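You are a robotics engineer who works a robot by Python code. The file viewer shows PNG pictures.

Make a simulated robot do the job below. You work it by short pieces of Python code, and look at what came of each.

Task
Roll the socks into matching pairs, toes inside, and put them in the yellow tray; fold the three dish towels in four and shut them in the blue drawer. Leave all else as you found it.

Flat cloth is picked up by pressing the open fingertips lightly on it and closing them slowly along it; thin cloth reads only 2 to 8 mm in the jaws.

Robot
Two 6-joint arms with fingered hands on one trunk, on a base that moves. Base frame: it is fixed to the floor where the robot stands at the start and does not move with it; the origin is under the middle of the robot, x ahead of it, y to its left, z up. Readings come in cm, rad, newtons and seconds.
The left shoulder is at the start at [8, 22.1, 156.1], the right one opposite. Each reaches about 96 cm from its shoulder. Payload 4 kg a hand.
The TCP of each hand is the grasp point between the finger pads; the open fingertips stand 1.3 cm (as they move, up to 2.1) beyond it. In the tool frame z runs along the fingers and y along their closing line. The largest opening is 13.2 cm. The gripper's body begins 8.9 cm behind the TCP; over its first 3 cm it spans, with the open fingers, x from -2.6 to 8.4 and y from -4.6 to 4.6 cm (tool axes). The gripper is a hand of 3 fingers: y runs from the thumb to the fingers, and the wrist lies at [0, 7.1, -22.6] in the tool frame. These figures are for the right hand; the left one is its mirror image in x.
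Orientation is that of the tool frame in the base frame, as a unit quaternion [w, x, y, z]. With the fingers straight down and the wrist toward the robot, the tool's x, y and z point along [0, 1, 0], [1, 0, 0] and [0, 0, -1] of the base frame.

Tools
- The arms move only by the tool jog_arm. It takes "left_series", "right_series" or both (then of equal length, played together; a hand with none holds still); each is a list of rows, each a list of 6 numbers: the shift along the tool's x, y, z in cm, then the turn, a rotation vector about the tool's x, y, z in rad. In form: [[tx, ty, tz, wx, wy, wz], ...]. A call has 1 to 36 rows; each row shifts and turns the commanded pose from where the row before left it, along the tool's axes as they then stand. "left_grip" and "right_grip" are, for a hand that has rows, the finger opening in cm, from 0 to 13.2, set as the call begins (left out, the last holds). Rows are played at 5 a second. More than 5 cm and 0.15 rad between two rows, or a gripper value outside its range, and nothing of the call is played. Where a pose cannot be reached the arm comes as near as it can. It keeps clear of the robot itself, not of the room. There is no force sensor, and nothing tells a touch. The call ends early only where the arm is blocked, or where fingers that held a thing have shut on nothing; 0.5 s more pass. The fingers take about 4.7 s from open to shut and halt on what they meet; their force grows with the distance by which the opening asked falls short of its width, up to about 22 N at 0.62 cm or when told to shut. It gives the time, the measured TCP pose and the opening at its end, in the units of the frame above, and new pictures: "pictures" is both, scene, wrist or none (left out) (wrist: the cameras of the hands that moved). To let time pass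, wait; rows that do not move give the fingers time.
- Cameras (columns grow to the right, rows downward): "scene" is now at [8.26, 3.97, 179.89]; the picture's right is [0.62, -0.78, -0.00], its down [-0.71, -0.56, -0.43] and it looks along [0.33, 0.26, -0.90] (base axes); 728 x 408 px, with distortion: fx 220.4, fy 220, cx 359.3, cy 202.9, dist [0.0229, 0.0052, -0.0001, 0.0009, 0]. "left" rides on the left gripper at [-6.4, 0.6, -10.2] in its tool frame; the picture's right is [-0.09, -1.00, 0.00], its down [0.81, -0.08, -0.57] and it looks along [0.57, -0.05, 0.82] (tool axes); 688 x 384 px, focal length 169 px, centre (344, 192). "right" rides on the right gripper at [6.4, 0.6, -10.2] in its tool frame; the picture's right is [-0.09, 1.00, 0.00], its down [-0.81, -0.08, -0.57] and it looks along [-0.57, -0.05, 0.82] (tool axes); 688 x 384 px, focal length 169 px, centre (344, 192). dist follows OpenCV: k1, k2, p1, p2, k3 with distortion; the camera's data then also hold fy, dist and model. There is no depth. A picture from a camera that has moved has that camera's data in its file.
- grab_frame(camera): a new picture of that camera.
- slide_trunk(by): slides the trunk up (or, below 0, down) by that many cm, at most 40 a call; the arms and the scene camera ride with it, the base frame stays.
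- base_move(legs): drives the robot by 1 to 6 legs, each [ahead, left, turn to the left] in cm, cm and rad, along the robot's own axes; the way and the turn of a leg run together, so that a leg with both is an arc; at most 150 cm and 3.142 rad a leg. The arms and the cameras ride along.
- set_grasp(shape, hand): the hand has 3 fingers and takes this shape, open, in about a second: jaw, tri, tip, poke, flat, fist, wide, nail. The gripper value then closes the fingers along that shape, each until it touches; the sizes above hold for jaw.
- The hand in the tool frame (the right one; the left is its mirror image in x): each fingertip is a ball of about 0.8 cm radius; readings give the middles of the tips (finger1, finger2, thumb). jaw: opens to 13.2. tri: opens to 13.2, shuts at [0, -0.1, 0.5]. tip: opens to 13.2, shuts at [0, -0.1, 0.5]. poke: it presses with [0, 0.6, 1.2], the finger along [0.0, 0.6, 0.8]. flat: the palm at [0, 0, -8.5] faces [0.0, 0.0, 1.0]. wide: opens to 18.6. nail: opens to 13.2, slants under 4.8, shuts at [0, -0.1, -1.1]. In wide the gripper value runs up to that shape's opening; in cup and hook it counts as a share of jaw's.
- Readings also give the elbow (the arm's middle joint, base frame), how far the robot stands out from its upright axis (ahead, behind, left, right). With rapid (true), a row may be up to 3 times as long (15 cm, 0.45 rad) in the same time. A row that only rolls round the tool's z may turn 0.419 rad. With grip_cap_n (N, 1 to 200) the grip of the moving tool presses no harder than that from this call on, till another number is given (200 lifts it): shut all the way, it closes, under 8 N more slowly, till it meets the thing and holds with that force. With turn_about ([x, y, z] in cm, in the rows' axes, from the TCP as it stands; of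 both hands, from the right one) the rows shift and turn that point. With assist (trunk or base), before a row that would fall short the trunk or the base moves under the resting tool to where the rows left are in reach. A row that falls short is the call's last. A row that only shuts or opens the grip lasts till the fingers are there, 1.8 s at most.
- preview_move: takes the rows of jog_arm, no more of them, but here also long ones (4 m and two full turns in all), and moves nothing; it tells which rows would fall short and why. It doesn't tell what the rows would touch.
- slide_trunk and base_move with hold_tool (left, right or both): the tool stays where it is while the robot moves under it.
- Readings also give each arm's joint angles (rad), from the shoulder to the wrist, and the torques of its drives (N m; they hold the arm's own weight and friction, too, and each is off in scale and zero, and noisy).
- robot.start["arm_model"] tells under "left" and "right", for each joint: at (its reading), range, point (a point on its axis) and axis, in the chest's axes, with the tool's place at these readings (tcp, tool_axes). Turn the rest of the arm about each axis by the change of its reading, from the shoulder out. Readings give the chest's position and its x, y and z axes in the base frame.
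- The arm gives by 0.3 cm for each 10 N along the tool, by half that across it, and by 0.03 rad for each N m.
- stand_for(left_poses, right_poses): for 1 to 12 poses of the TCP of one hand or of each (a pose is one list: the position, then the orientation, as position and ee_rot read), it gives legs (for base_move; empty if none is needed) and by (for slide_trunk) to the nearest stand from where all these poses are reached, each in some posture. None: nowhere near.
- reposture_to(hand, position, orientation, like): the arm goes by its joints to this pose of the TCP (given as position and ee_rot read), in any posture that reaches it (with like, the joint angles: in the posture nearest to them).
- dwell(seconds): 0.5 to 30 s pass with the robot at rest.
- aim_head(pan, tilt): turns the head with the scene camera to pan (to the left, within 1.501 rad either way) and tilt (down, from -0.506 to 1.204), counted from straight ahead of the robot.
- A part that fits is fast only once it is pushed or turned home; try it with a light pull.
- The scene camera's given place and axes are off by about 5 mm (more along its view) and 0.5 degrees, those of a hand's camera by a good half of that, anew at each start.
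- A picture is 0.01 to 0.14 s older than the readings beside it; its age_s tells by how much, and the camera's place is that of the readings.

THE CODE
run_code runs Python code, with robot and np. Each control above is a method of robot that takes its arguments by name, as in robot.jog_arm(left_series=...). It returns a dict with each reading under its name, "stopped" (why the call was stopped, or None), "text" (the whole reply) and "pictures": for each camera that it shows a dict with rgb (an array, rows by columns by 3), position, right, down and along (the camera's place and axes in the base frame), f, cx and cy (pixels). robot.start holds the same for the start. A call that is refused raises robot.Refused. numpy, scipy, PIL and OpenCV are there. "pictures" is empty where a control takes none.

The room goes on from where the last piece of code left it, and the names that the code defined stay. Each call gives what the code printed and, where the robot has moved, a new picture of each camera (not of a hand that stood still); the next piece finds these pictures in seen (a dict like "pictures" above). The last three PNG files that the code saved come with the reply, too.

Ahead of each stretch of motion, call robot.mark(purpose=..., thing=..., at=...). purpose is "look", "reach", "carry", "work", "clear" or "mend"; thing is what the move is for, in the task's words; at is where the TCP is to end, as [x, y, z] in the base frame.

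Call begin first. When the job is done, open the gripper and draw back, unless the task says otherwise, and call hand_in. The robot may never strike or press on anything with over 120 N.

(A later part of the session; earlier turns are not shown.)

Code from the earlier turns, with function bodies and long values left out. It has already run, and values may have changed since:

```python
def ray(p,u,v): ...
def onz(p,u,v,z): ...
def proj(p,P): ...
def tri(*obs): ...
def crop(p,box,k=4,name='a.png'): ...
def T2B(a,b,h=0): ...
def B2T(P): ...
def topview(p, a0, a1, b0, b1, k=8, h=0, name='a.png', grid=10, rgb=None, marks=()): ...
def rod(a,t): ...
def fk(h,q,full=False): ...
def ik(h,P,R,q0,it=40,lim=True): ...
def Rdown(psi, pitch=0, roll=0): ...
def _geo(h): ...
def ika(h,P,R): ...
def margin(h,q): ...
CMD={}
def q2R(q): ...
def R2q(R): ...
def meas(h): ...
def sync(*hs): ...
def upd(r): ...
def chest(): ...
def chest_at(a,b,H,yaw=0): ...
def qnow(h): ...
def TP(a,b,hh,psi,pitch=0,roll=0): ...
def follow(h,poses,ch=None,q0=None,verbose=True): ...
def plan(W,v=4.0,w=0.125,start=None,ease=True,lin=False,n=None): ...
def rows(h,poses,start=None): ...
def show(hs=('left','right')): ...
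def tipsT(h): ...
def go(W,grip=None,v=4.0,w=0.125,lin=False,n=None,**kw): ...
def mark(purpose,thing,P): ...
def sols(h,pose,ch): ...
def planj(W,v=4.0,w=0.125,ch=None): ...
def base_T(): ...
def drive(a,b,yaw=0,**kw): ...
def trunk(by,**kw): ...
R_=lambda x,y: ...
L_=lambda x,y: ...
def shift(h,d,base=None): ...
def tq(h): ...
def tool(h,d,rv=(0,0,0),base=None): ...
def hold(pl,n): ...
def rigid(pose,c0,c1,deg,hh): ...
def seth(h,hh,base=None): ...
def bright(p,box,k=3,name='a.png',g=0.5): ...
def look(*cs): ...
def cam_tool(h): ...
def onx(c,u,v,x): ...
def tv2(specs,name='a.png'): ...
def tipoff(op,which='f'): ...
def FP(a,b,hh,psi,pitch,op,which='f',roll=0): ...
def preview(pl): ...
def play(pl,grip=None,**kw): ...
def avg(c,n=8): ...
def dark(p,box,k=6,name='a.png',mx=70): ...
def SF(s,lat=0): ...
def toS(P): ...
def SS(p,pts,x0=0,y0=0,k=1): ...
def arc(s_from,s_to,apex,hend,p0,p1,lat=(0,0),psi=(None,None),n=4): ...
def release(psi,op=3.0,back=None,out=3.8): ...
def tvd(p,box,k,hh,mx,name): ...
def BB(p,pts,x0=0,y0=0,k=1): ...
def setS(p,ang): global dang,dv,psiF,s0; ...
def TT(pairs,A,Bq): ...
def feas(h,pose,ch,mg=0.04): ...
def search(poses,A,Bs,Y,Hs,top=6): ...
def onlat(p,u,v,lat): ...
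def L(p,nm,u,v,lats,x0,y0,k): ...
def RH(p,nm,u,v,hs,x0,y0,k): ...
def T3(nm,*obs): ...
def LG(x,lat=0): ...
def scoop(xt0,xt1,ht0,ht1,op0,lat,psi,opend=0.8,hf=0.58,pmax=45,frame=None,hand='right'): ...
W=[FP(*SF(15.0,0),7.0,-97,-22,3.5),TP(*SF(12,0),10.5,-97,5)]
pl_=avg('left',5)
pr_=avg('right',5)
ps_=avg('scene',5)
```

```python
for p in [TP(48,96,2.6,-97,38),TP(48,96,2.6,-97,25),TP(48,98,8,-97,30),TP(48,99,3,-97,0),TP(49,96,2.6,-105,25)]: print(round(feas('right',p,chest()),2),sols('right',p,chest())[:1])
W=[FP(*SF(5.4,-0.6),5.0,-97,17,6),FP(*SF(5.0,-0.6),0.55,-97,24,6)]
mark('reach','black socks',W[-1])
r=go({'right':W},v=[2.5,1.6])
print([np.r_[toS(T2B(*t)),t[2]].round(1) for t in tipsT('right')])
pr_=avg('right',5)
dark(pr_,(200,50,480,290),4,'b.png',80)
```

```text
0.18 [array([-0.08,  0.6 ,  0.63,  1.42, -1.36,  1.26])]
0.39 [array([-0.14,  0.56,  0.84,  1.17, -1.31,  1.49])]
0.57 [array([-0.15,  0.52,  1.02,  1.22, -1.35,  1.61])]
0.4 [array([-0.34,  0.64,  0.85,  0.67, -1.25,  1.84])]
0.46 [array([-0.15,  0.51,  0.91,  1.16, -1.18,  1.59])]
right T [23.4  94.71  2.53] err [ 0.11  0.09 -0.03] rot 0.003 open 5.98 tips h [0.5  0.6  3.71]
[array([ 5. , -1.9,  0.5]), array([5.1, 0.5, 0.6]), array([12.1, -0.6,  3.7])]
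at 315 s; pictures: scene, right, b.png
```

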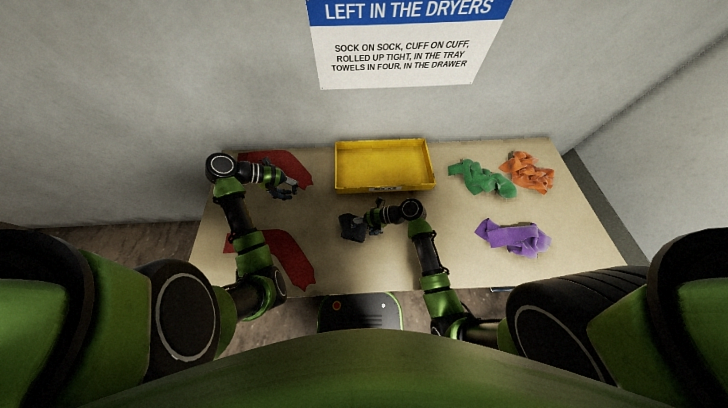

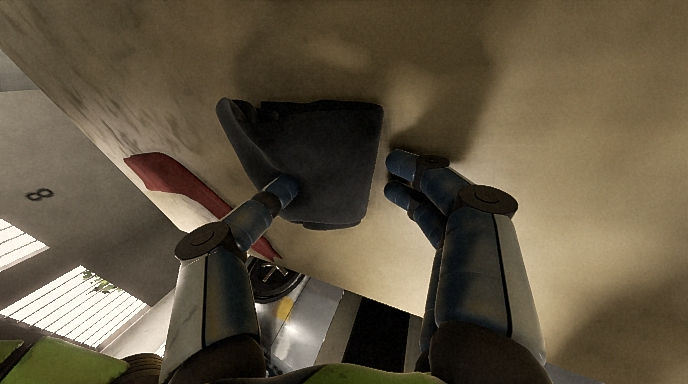

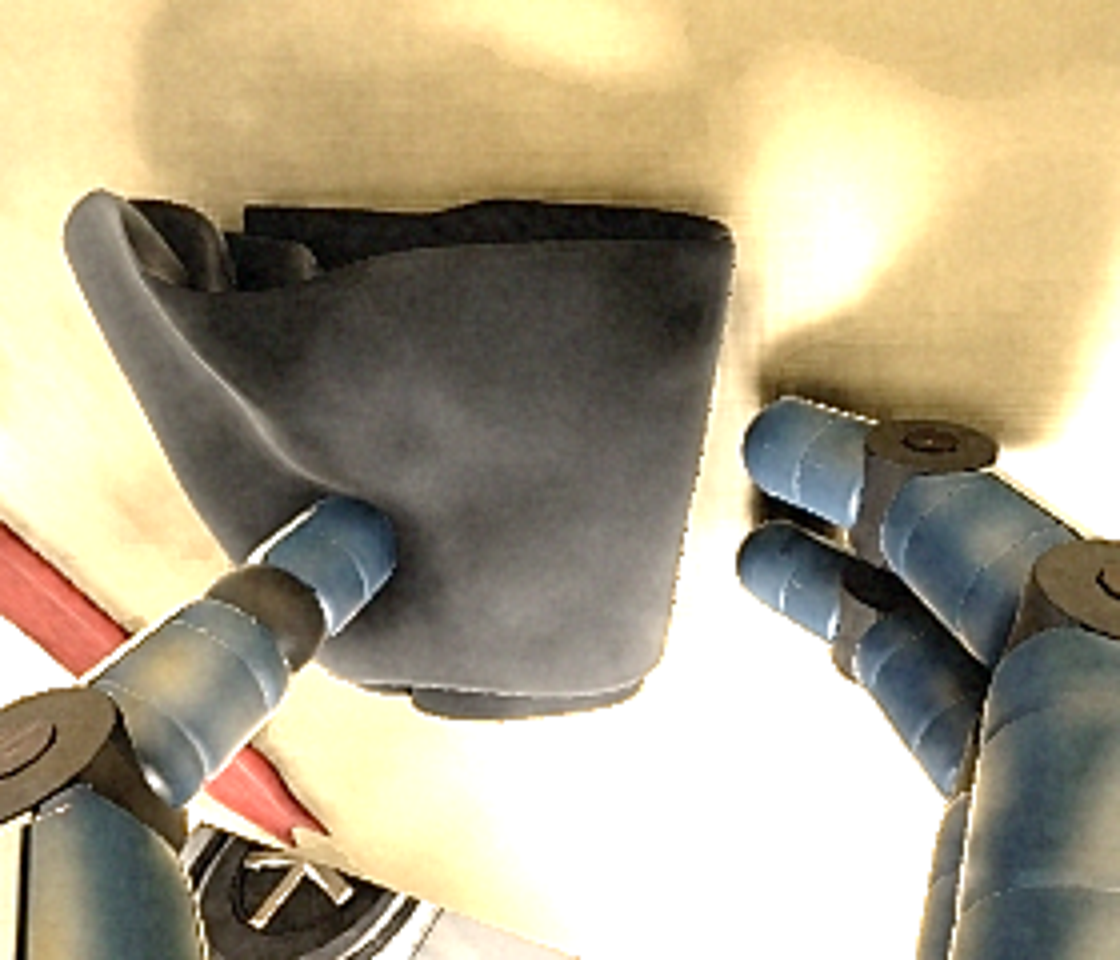

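```python
sc=scoop(12.1,12.2,3.5,2.35,6.0,-0.6,-97)
mark('carry','black socks',TP(48,96,2.8,-97,38))
r=play(hold({'right':sc},2),grip={'right':0},grip_cap_n=14)
pr0=avg('right',3);dark(pr0,(200,50,480,290),3,'a.png',80)
P=B2T(CMD['right'][0])
r=go({'right':[TP(P[0]+0.3,P[1],5,-97,44),TP(P[0]+3,P[1]-0.5,13,-97,42)]},v=[1.5,2.5])
pl_=avg('left',5);pr_=avg('right',5);ps_=avg('scene',5)
dark(pl_,(380,140,520,280),6,'c.png',90);dark(pr_,(200,50,480,290),4,'b.png',80)
```

```text
right T [23.73 97.39  1.74] err [ 0.11  0.1  -0.04] rot 0.003 open 0.05 tips h [0.87 0.7  2.71]
right T [26.69 96.93 12.94] err [ 0.08  0.15 -0.06] rot 0.003 open 0.13 tips h [12.09 12.06 13.75]
at 324 s; pictures: scene, right, a.png, c.png, b.png
```

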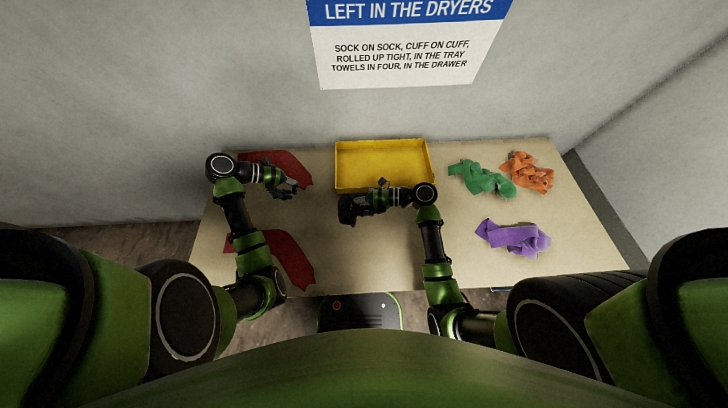

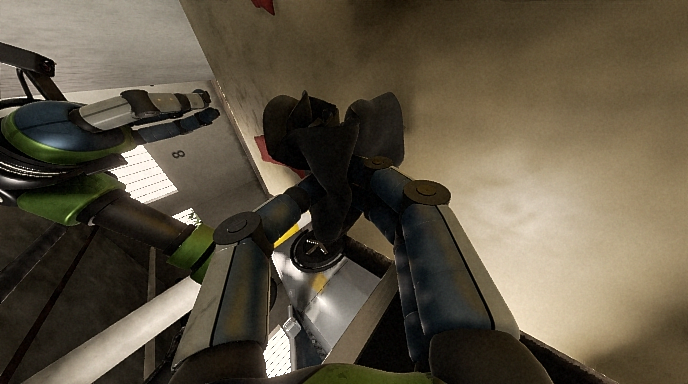

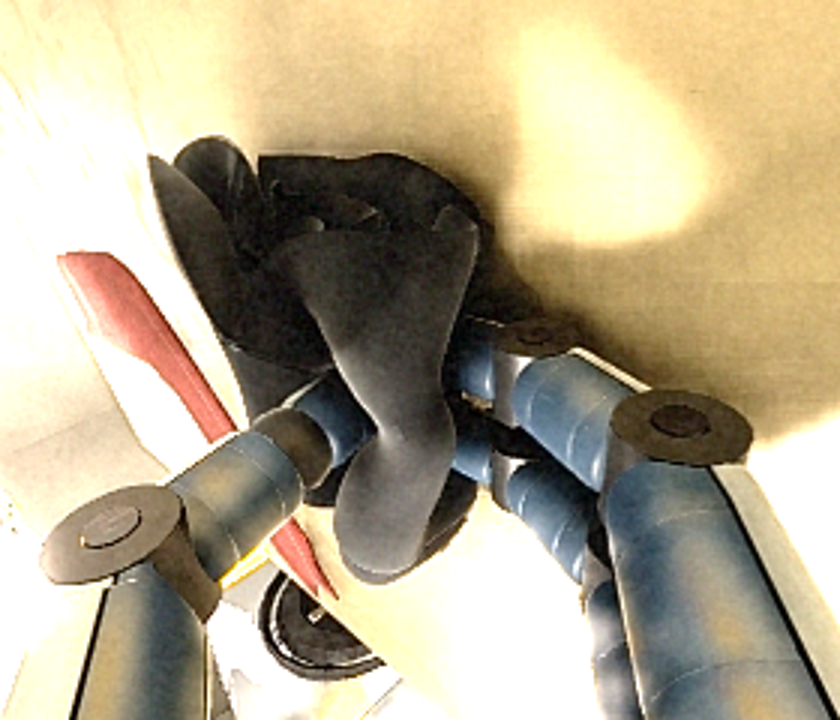

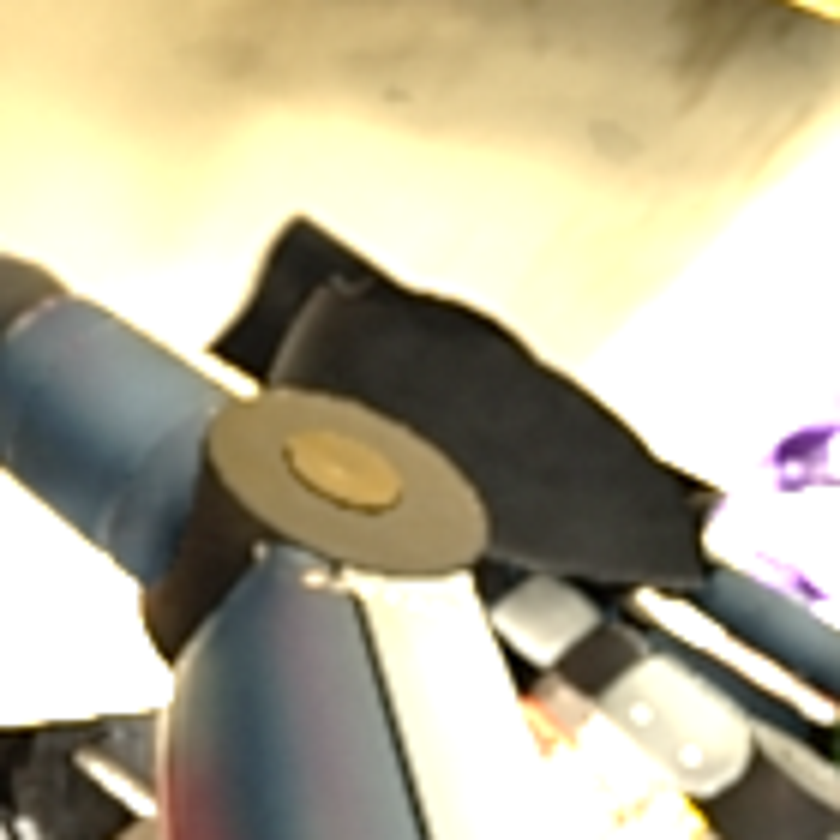

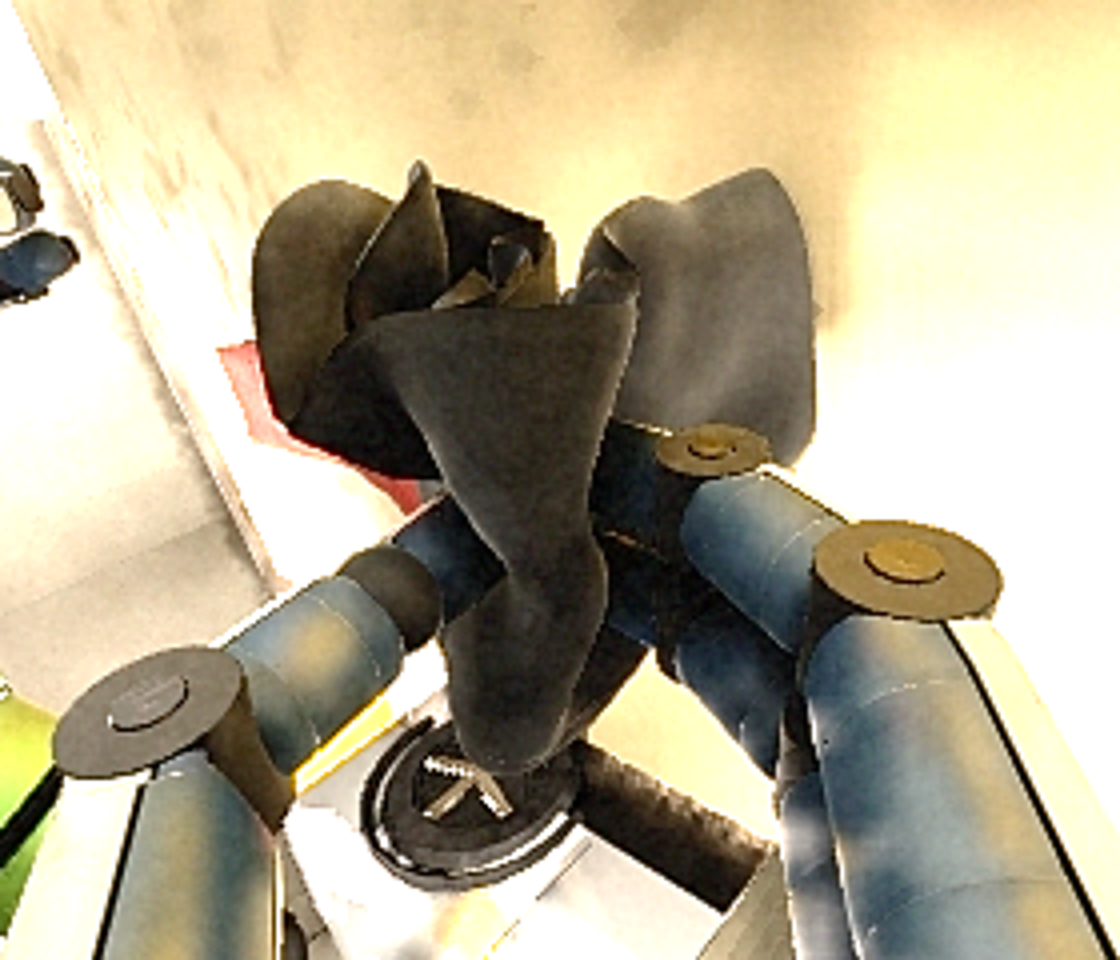

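```python
show()
T3('cuff far',(pl_,380+300/6,140+215/6),(pr_,200+770/4,50+168/4))
T3('ear',(pl_,380+345/6,140+283/6),(pr_,200+330/4,50+180/4))
for nm,u,v in [('cuff far',770,168),('cuff near',812,440)]:
    RH(pr_,nm,u,v,(0,2,4,6),200,50,4)
for nm,u,v in [('ear',255,270),('ear2',330,180),('inner ear',420,162),('core',545,225),('rear',637,280)]:
    L(pr_,nm,u,v,(-7,-8,-9),200,50,4)
print(toS(CMD['right'][0]))
dark(ps_,(320,170,440,240),9,'a.png',110)
```

```text
left T [ 34.08 120.05  13.95] err [ 0.08  0.04 -0.05] rot 0.004 open 0.31 tips h [13.25 13.16 13.92]
right T [26.69 96.93 12.94] err [ 0.08  0.15 -0.06] rot 0.003 open 0.13 tips h [12.09 12.06 13.75]
cuff far S [13.  -8.1] T [31.3 98.4  3.3] [0.14 0.14]
ear S [20.4 -8.9] T [ 33.  105.7  10.6] [0.11 0.11]
cuff far [array([14.8, -7.9,  0. ]), array([13.7, -8.1,  2. ]), array([12.6, -8.3,  4. ]), array([11.5, -8.5,  6. ])]
cuff near [array([12.6,  0. ,  0. ]), array([11.7, -1. ,  2. ]), array([10.8, -2. ,  4. ]), array([10., -3.,  6.])]
ear [array([23.6, -7. , 11.6]), array([17.3, -8. , 14.3]), array([11., -9., 17.])]
ear2 [array([48.6, -7. , -5.6]), array([34.4, -8. ,  2.6]), array([20.1, -9. , 10.7])]
inner ear [array([ 50.8,  -7. , -14.4]), array([35.9, -8. , -3.4]), array([21. , -9. ,  7.5])]
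core [array([19.6, -7. ,  4.4]), array([14.6, -8. ,  9.4]), array([ 9.5, -9. , 14.4])]
rear [array([12.6, -7. ,  9. ]), array([ 9.8, -8. , 12.5]), array([ 7., -9., 16.])]
[10.8  -3.64]
at 324 s; pictures: a.png
```

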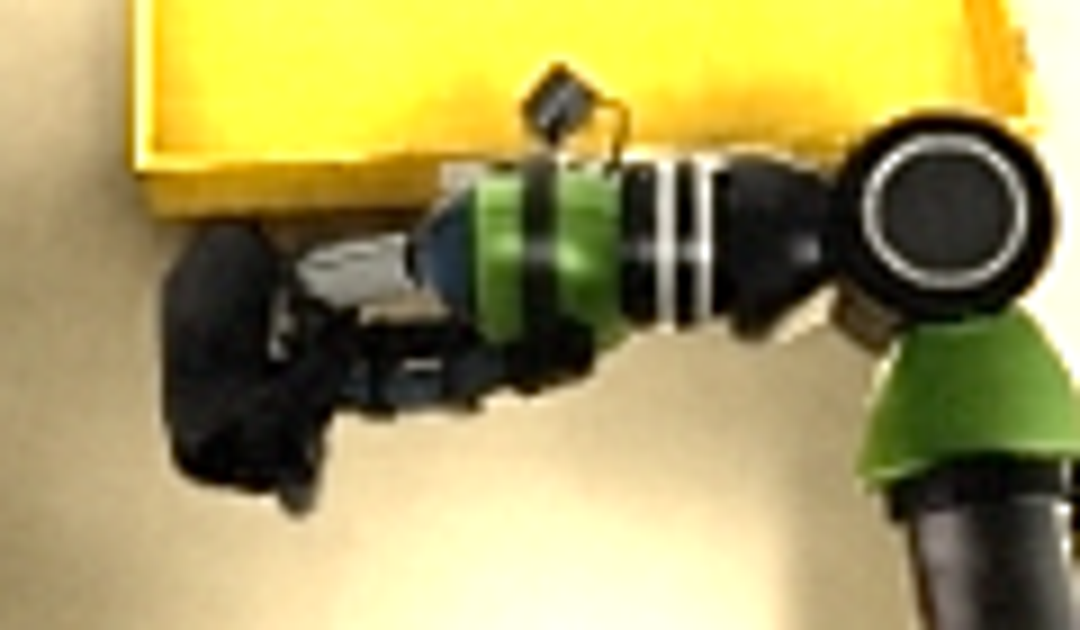

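```python
W=[TP(34,96,17.5,-96,40),TP(44,95.5,18,-95,38),TP(48.3,95.5,14.5,-95,36),TP(48.5,95.3,10.3,-95,36),TP(48.4,93.3,7.2,-95,36),TP(48.2,90.6,4.4,-95,36),TP(48.1,89.6,3.0,-95,36)]
mark('carry','black socks',W[-1])
r=go({'right':W},v=[3,3.5,3,2.2,1.5,1.5,1.2])
pl_=avg('left',5);pr_=avg('right',5);ps_=avg('scene',5)
dark(pl_,(400,40,600,200),5,'a.png',200);dark(pr_,(200,50,480,290),4,'b.png',90);dark(ps_,(320,130,440,210),9,'c.png',160)
```

```text
right T [48.26 89.7   2.97] err [ 0.17  0.08 -0.03] rot 0.003 open 0.13 tips h [2.08 2.06 3.46]
at 331 s; pictures: scene, right, a.png, b.png, c.png
```

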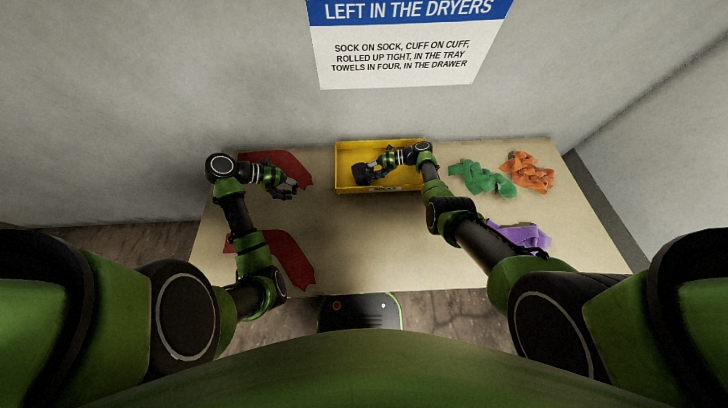

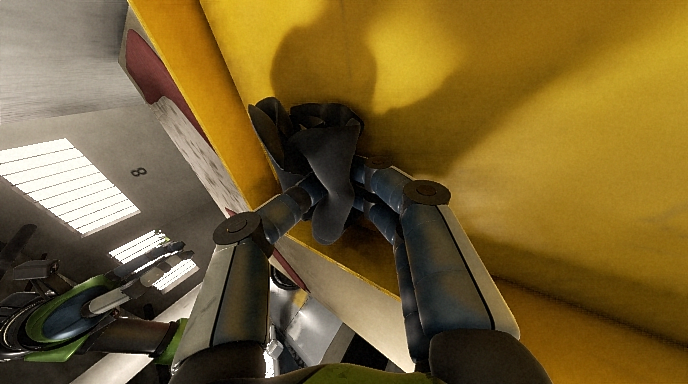

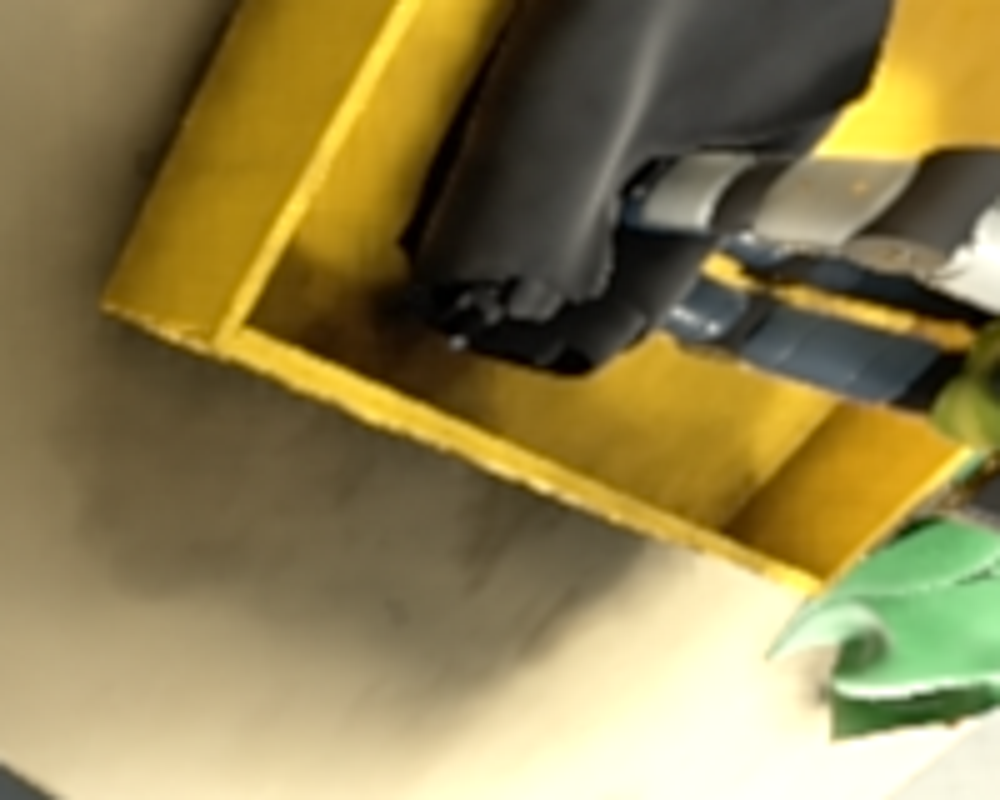

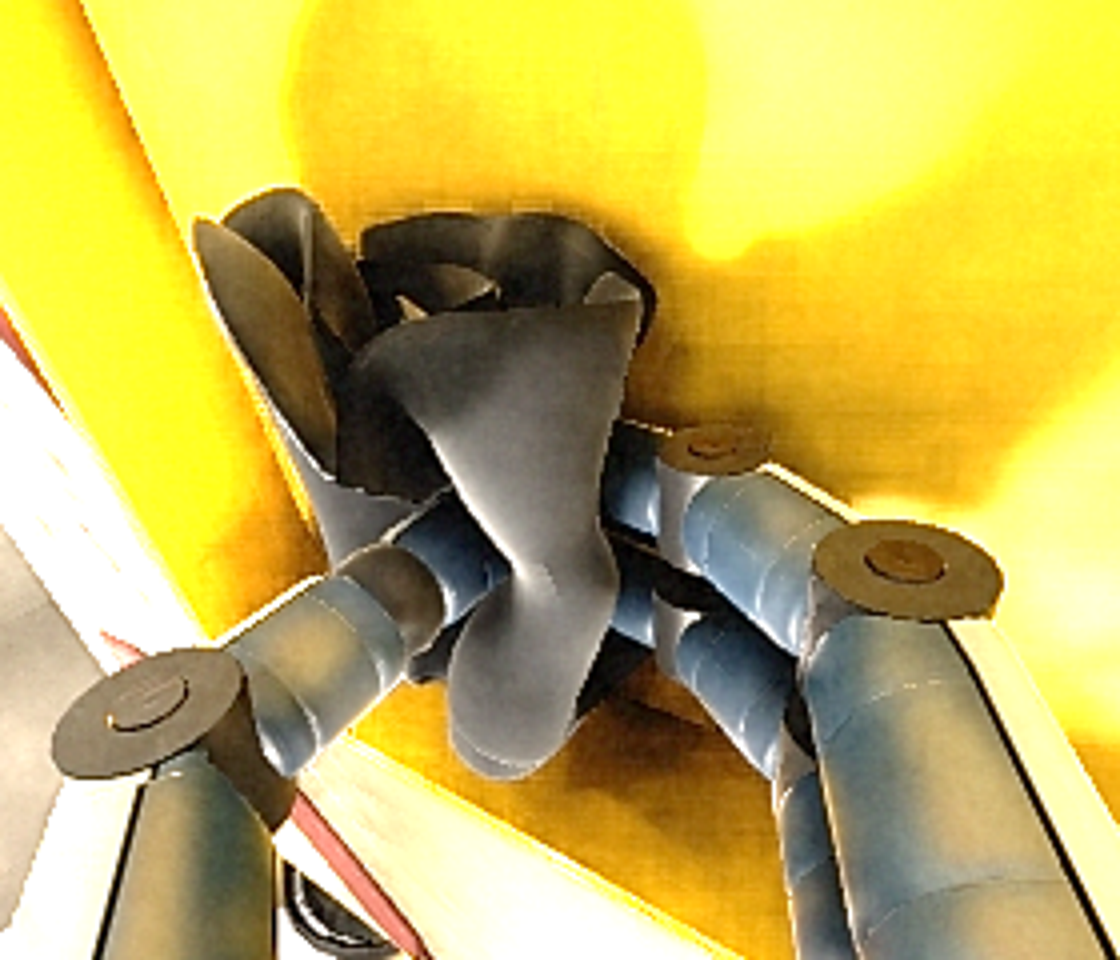

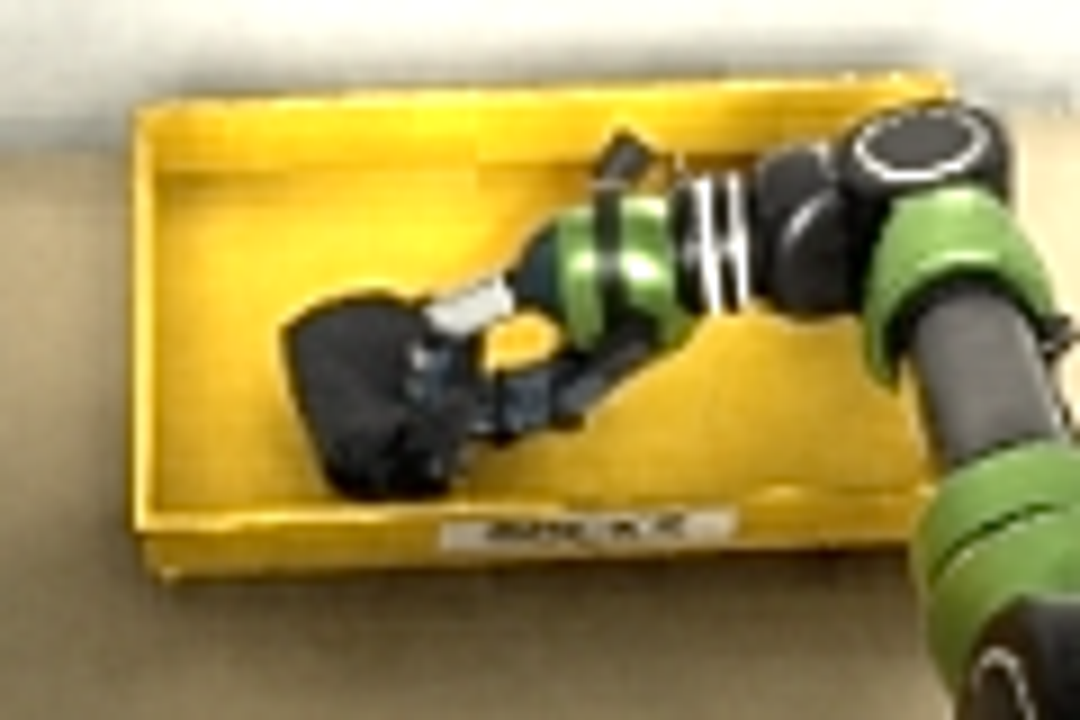

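```python
W=[TP(48.1,90.6,2.2,-95,35),TP(48.2,94.5,2.15,-95,33),TP(48.3,97.6,2.15,-95,30)]
mark('carry','black socks',W[-1])
r=go({'right':W},v=[0.8,1.2,1.0])
pl_=avg('left',5);pr_=avg('right',5);ps_=avg('scene',5)
dark(pl_,(400,0,600,160),5,'a.png',200);dark(pr_,(200,50,480,290),4,'b.png',90);dark(ps_,(320,130,440,210),9,'c.png',160)
```

```text
right T [48.44 97.62  2.21] err [0.14 0.   0.06] rot 0.006 open 0.16 tips h [1.35 1.31 2.61]
at 334 s; pictures: scene, right, a.png, b.png, c.png
```

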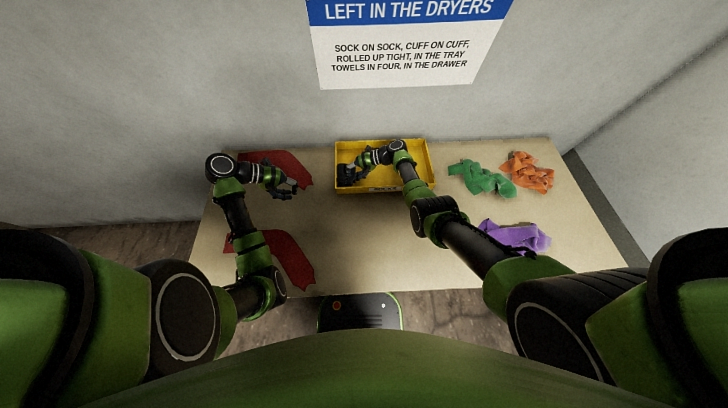

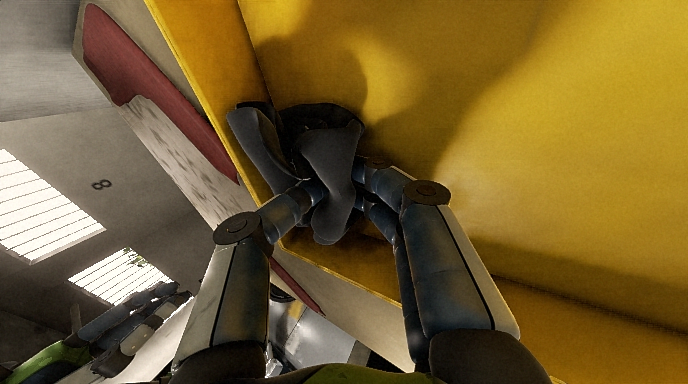

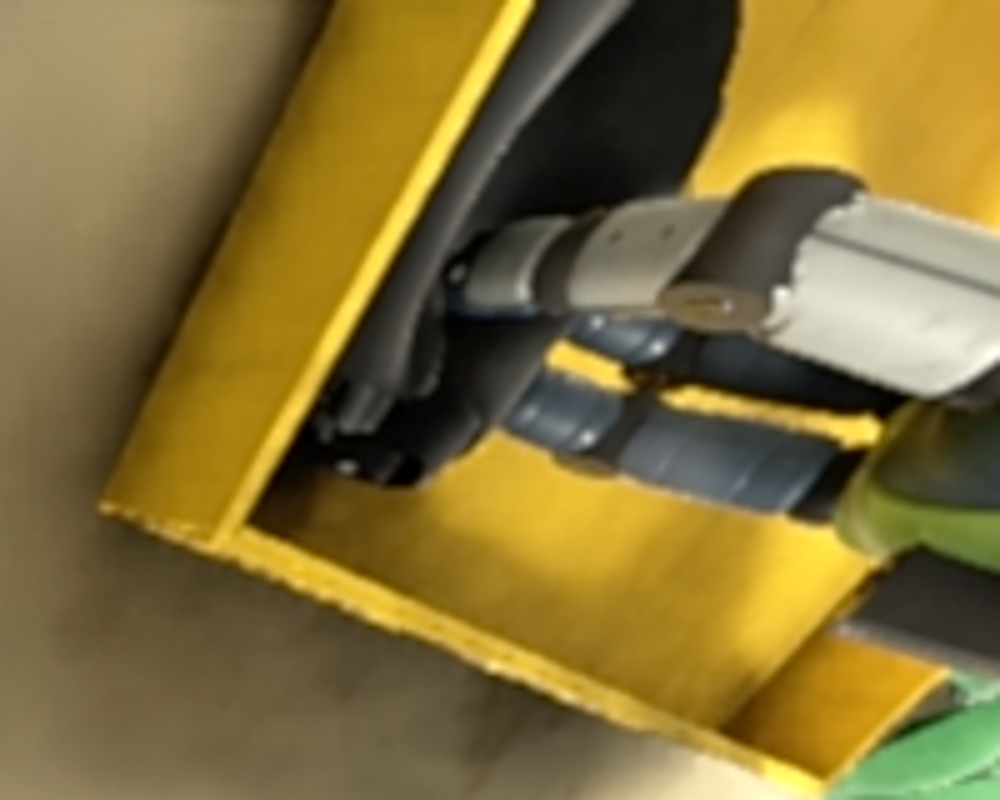

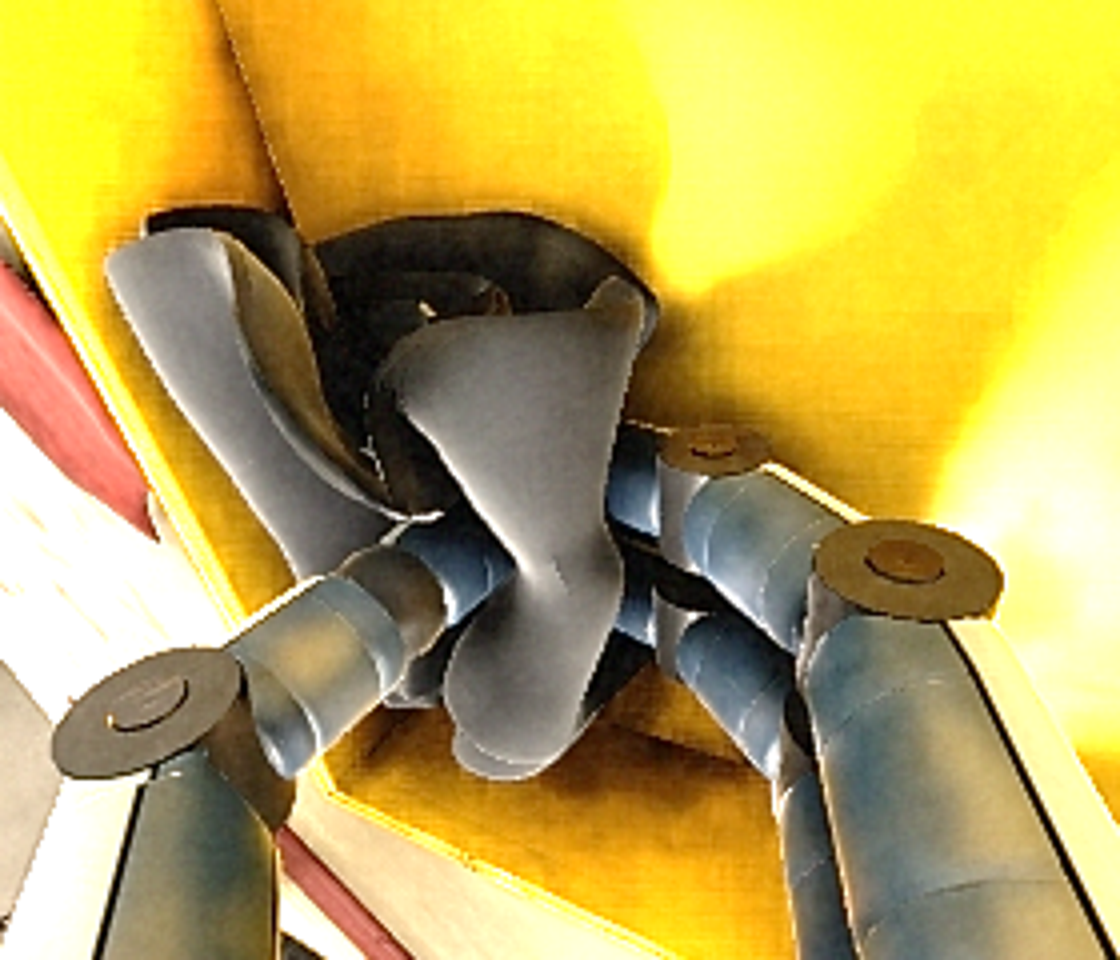

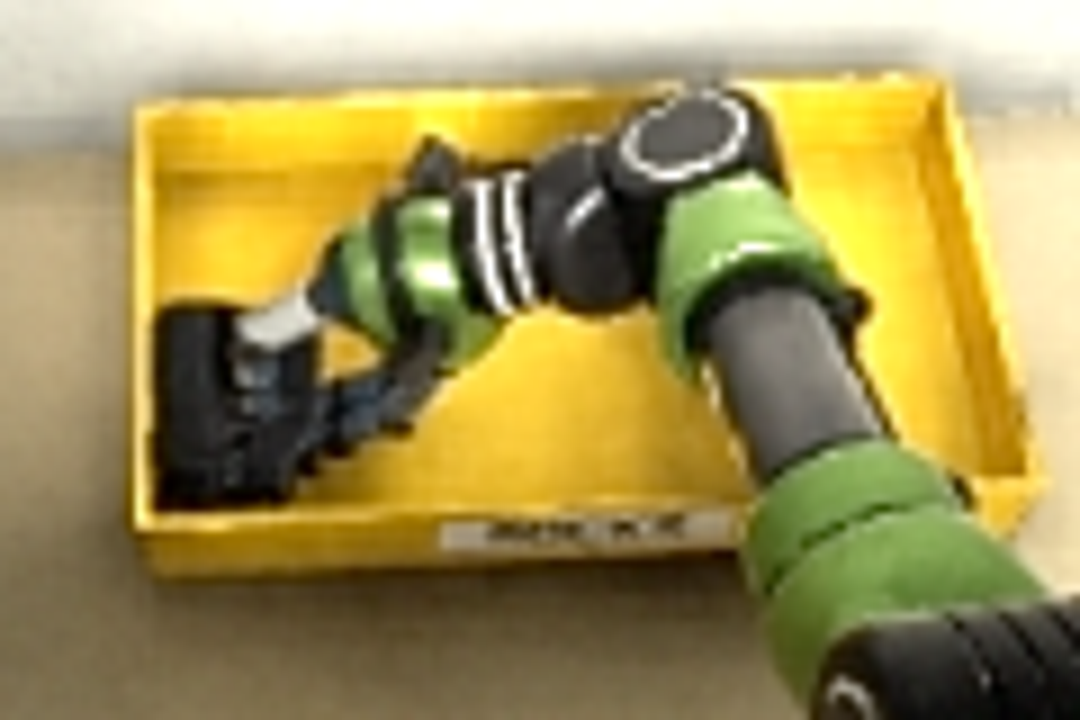

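```python
f=tipsT('right')[:2].mean(0);print(f)
mark('clear','black socks',TP(42,92,17,-110,15))
play(plan({'right':[FP(48.25,f[1]-0.6,1.35,-95,42,3.2)]},n=7,ease=False),grip={'right':3.2},quiet=True)
W=[FP(48.0,f[1]-3.8,1.5,-95,42,3.2),FP(47.6,f[1]-5.8,4.5,-96,34,3.2),TP(45,91.5,12,-100,22),TP(41,94,17,-105,12)]
r=go({'right':W},v=[1.3,1.8,3,3.5])
pl_=avg('left',5);pr_=avg('right',5);ps_=avg('scene',5)
dark(pl_,(400,0,600,160),5,'a.png',200);dark(pr_,(200,0,480,200),4,'b.png',90);dark(ps_,(320,130,440,210),9,'c.png',160)
```

```text
[48.4  97.39  1.33]
right T [41.05 94.17 16.94] err [ 0.07  0.17 -0.06] rot 0.004 open 3.22 tips h [15.98 15.93 17.07]
at 341 s; pictures: scene, right, a.png, b.png, c.png
```

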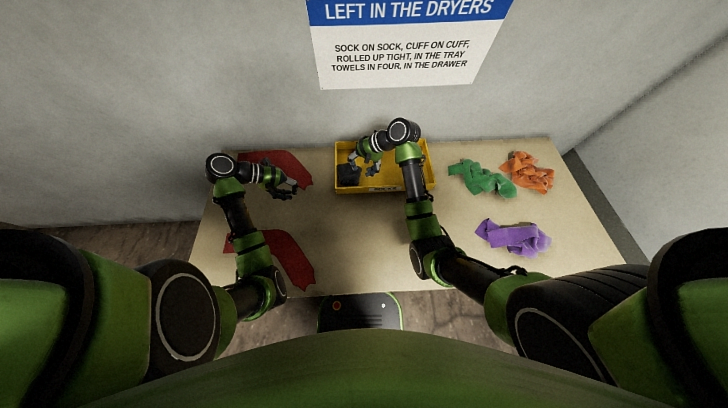

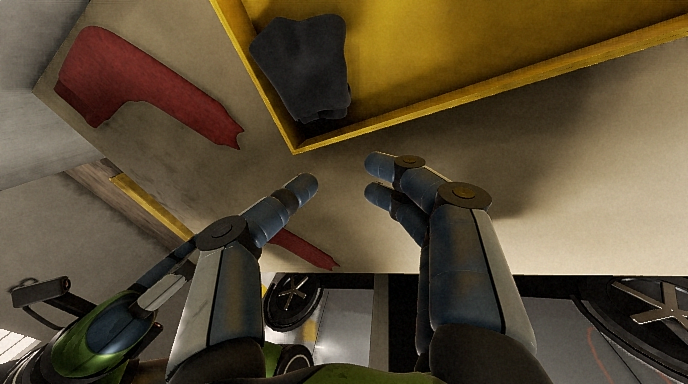

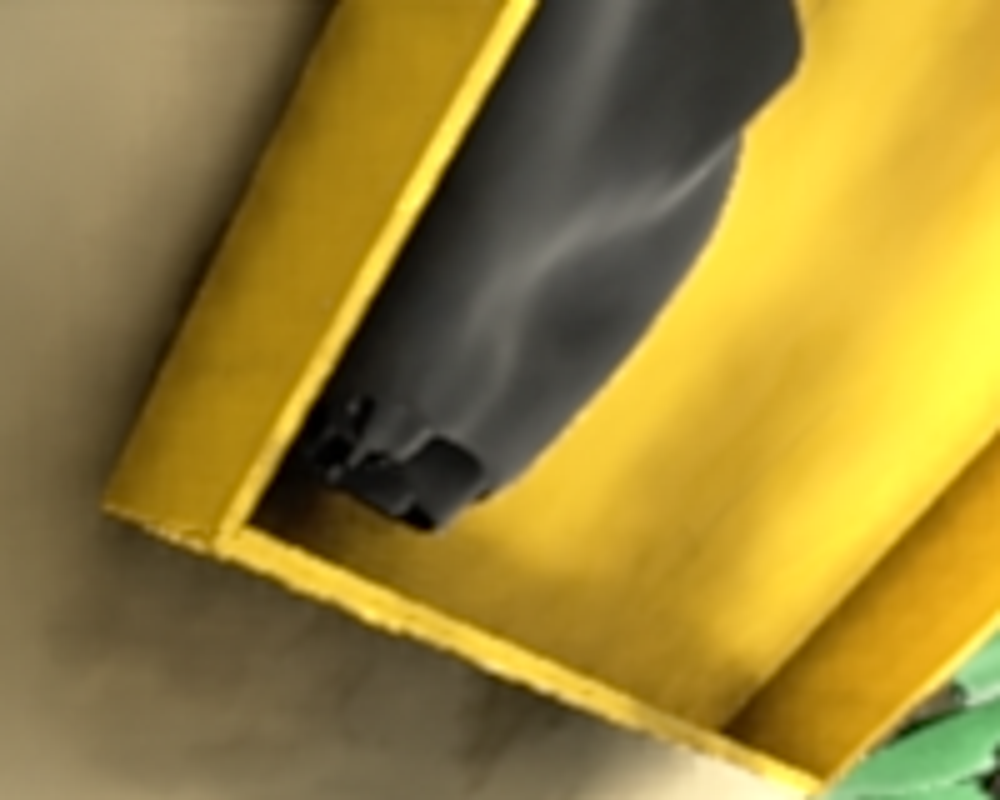

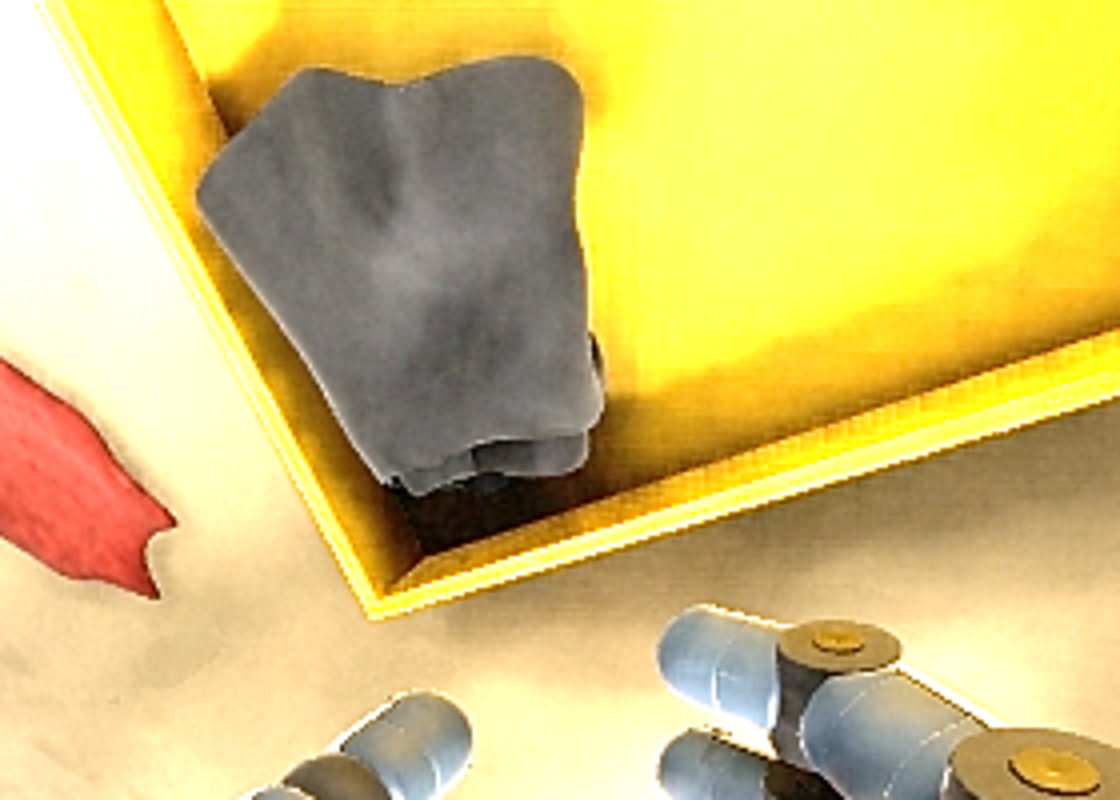

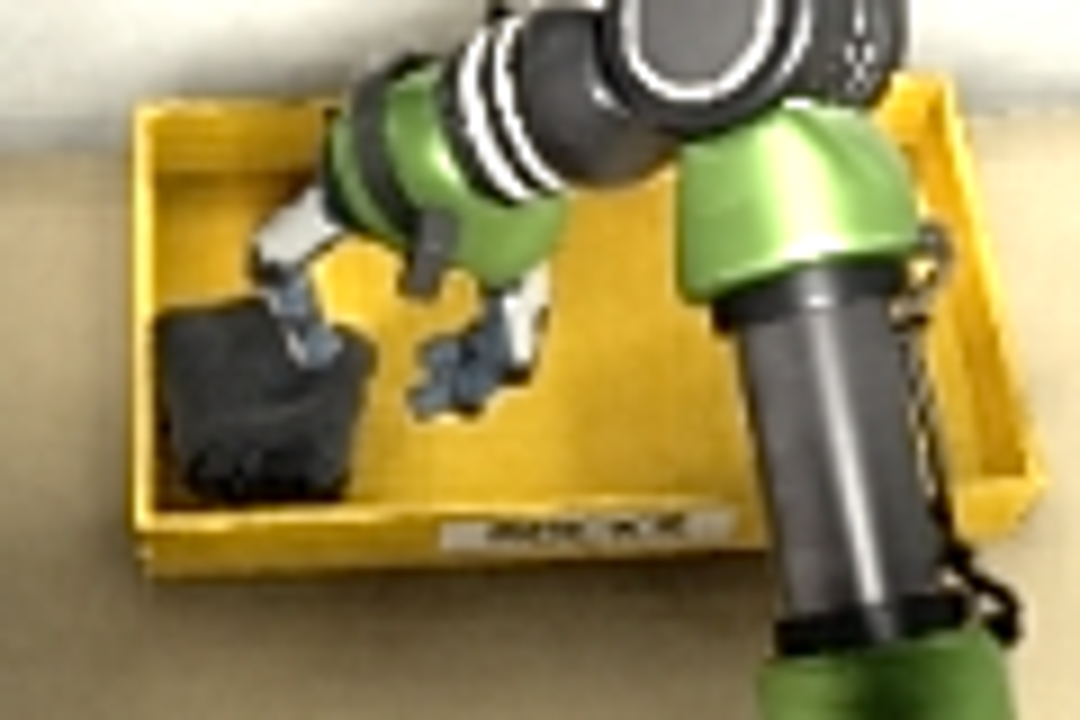

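```python
topview(ps_,-5,75,100,165,12,h=-0.2,name='a.png',grid=5)
s0p=robot.start['pictures']['scene']
crop(s0p,(0,0,728,408),2,'b.png');crop(ps_,(0,0,728,408),2,'c.png')
for z in(15,25,35):print(z,[ (B2T(onz(ps_,u,v,z))[:2]-base_T()[:2]).round(1) for u,v in [(318,330),(402,330),(360,293)]])
```

```text
15 [array([ 3.4, 24.1]), array([  0.9, -25.4]), array([22.2, -1.7])]
25 [array([ 3.8, 22.5]), array([  1.5, -23.8]), array([21.4, -1.6])]
35 [array([ 4.2, 20.9]), array([  2.1, -22.1]), array([20.6, -1.6])]
at 341 s; pictures: a.png, b.png, c.png
```

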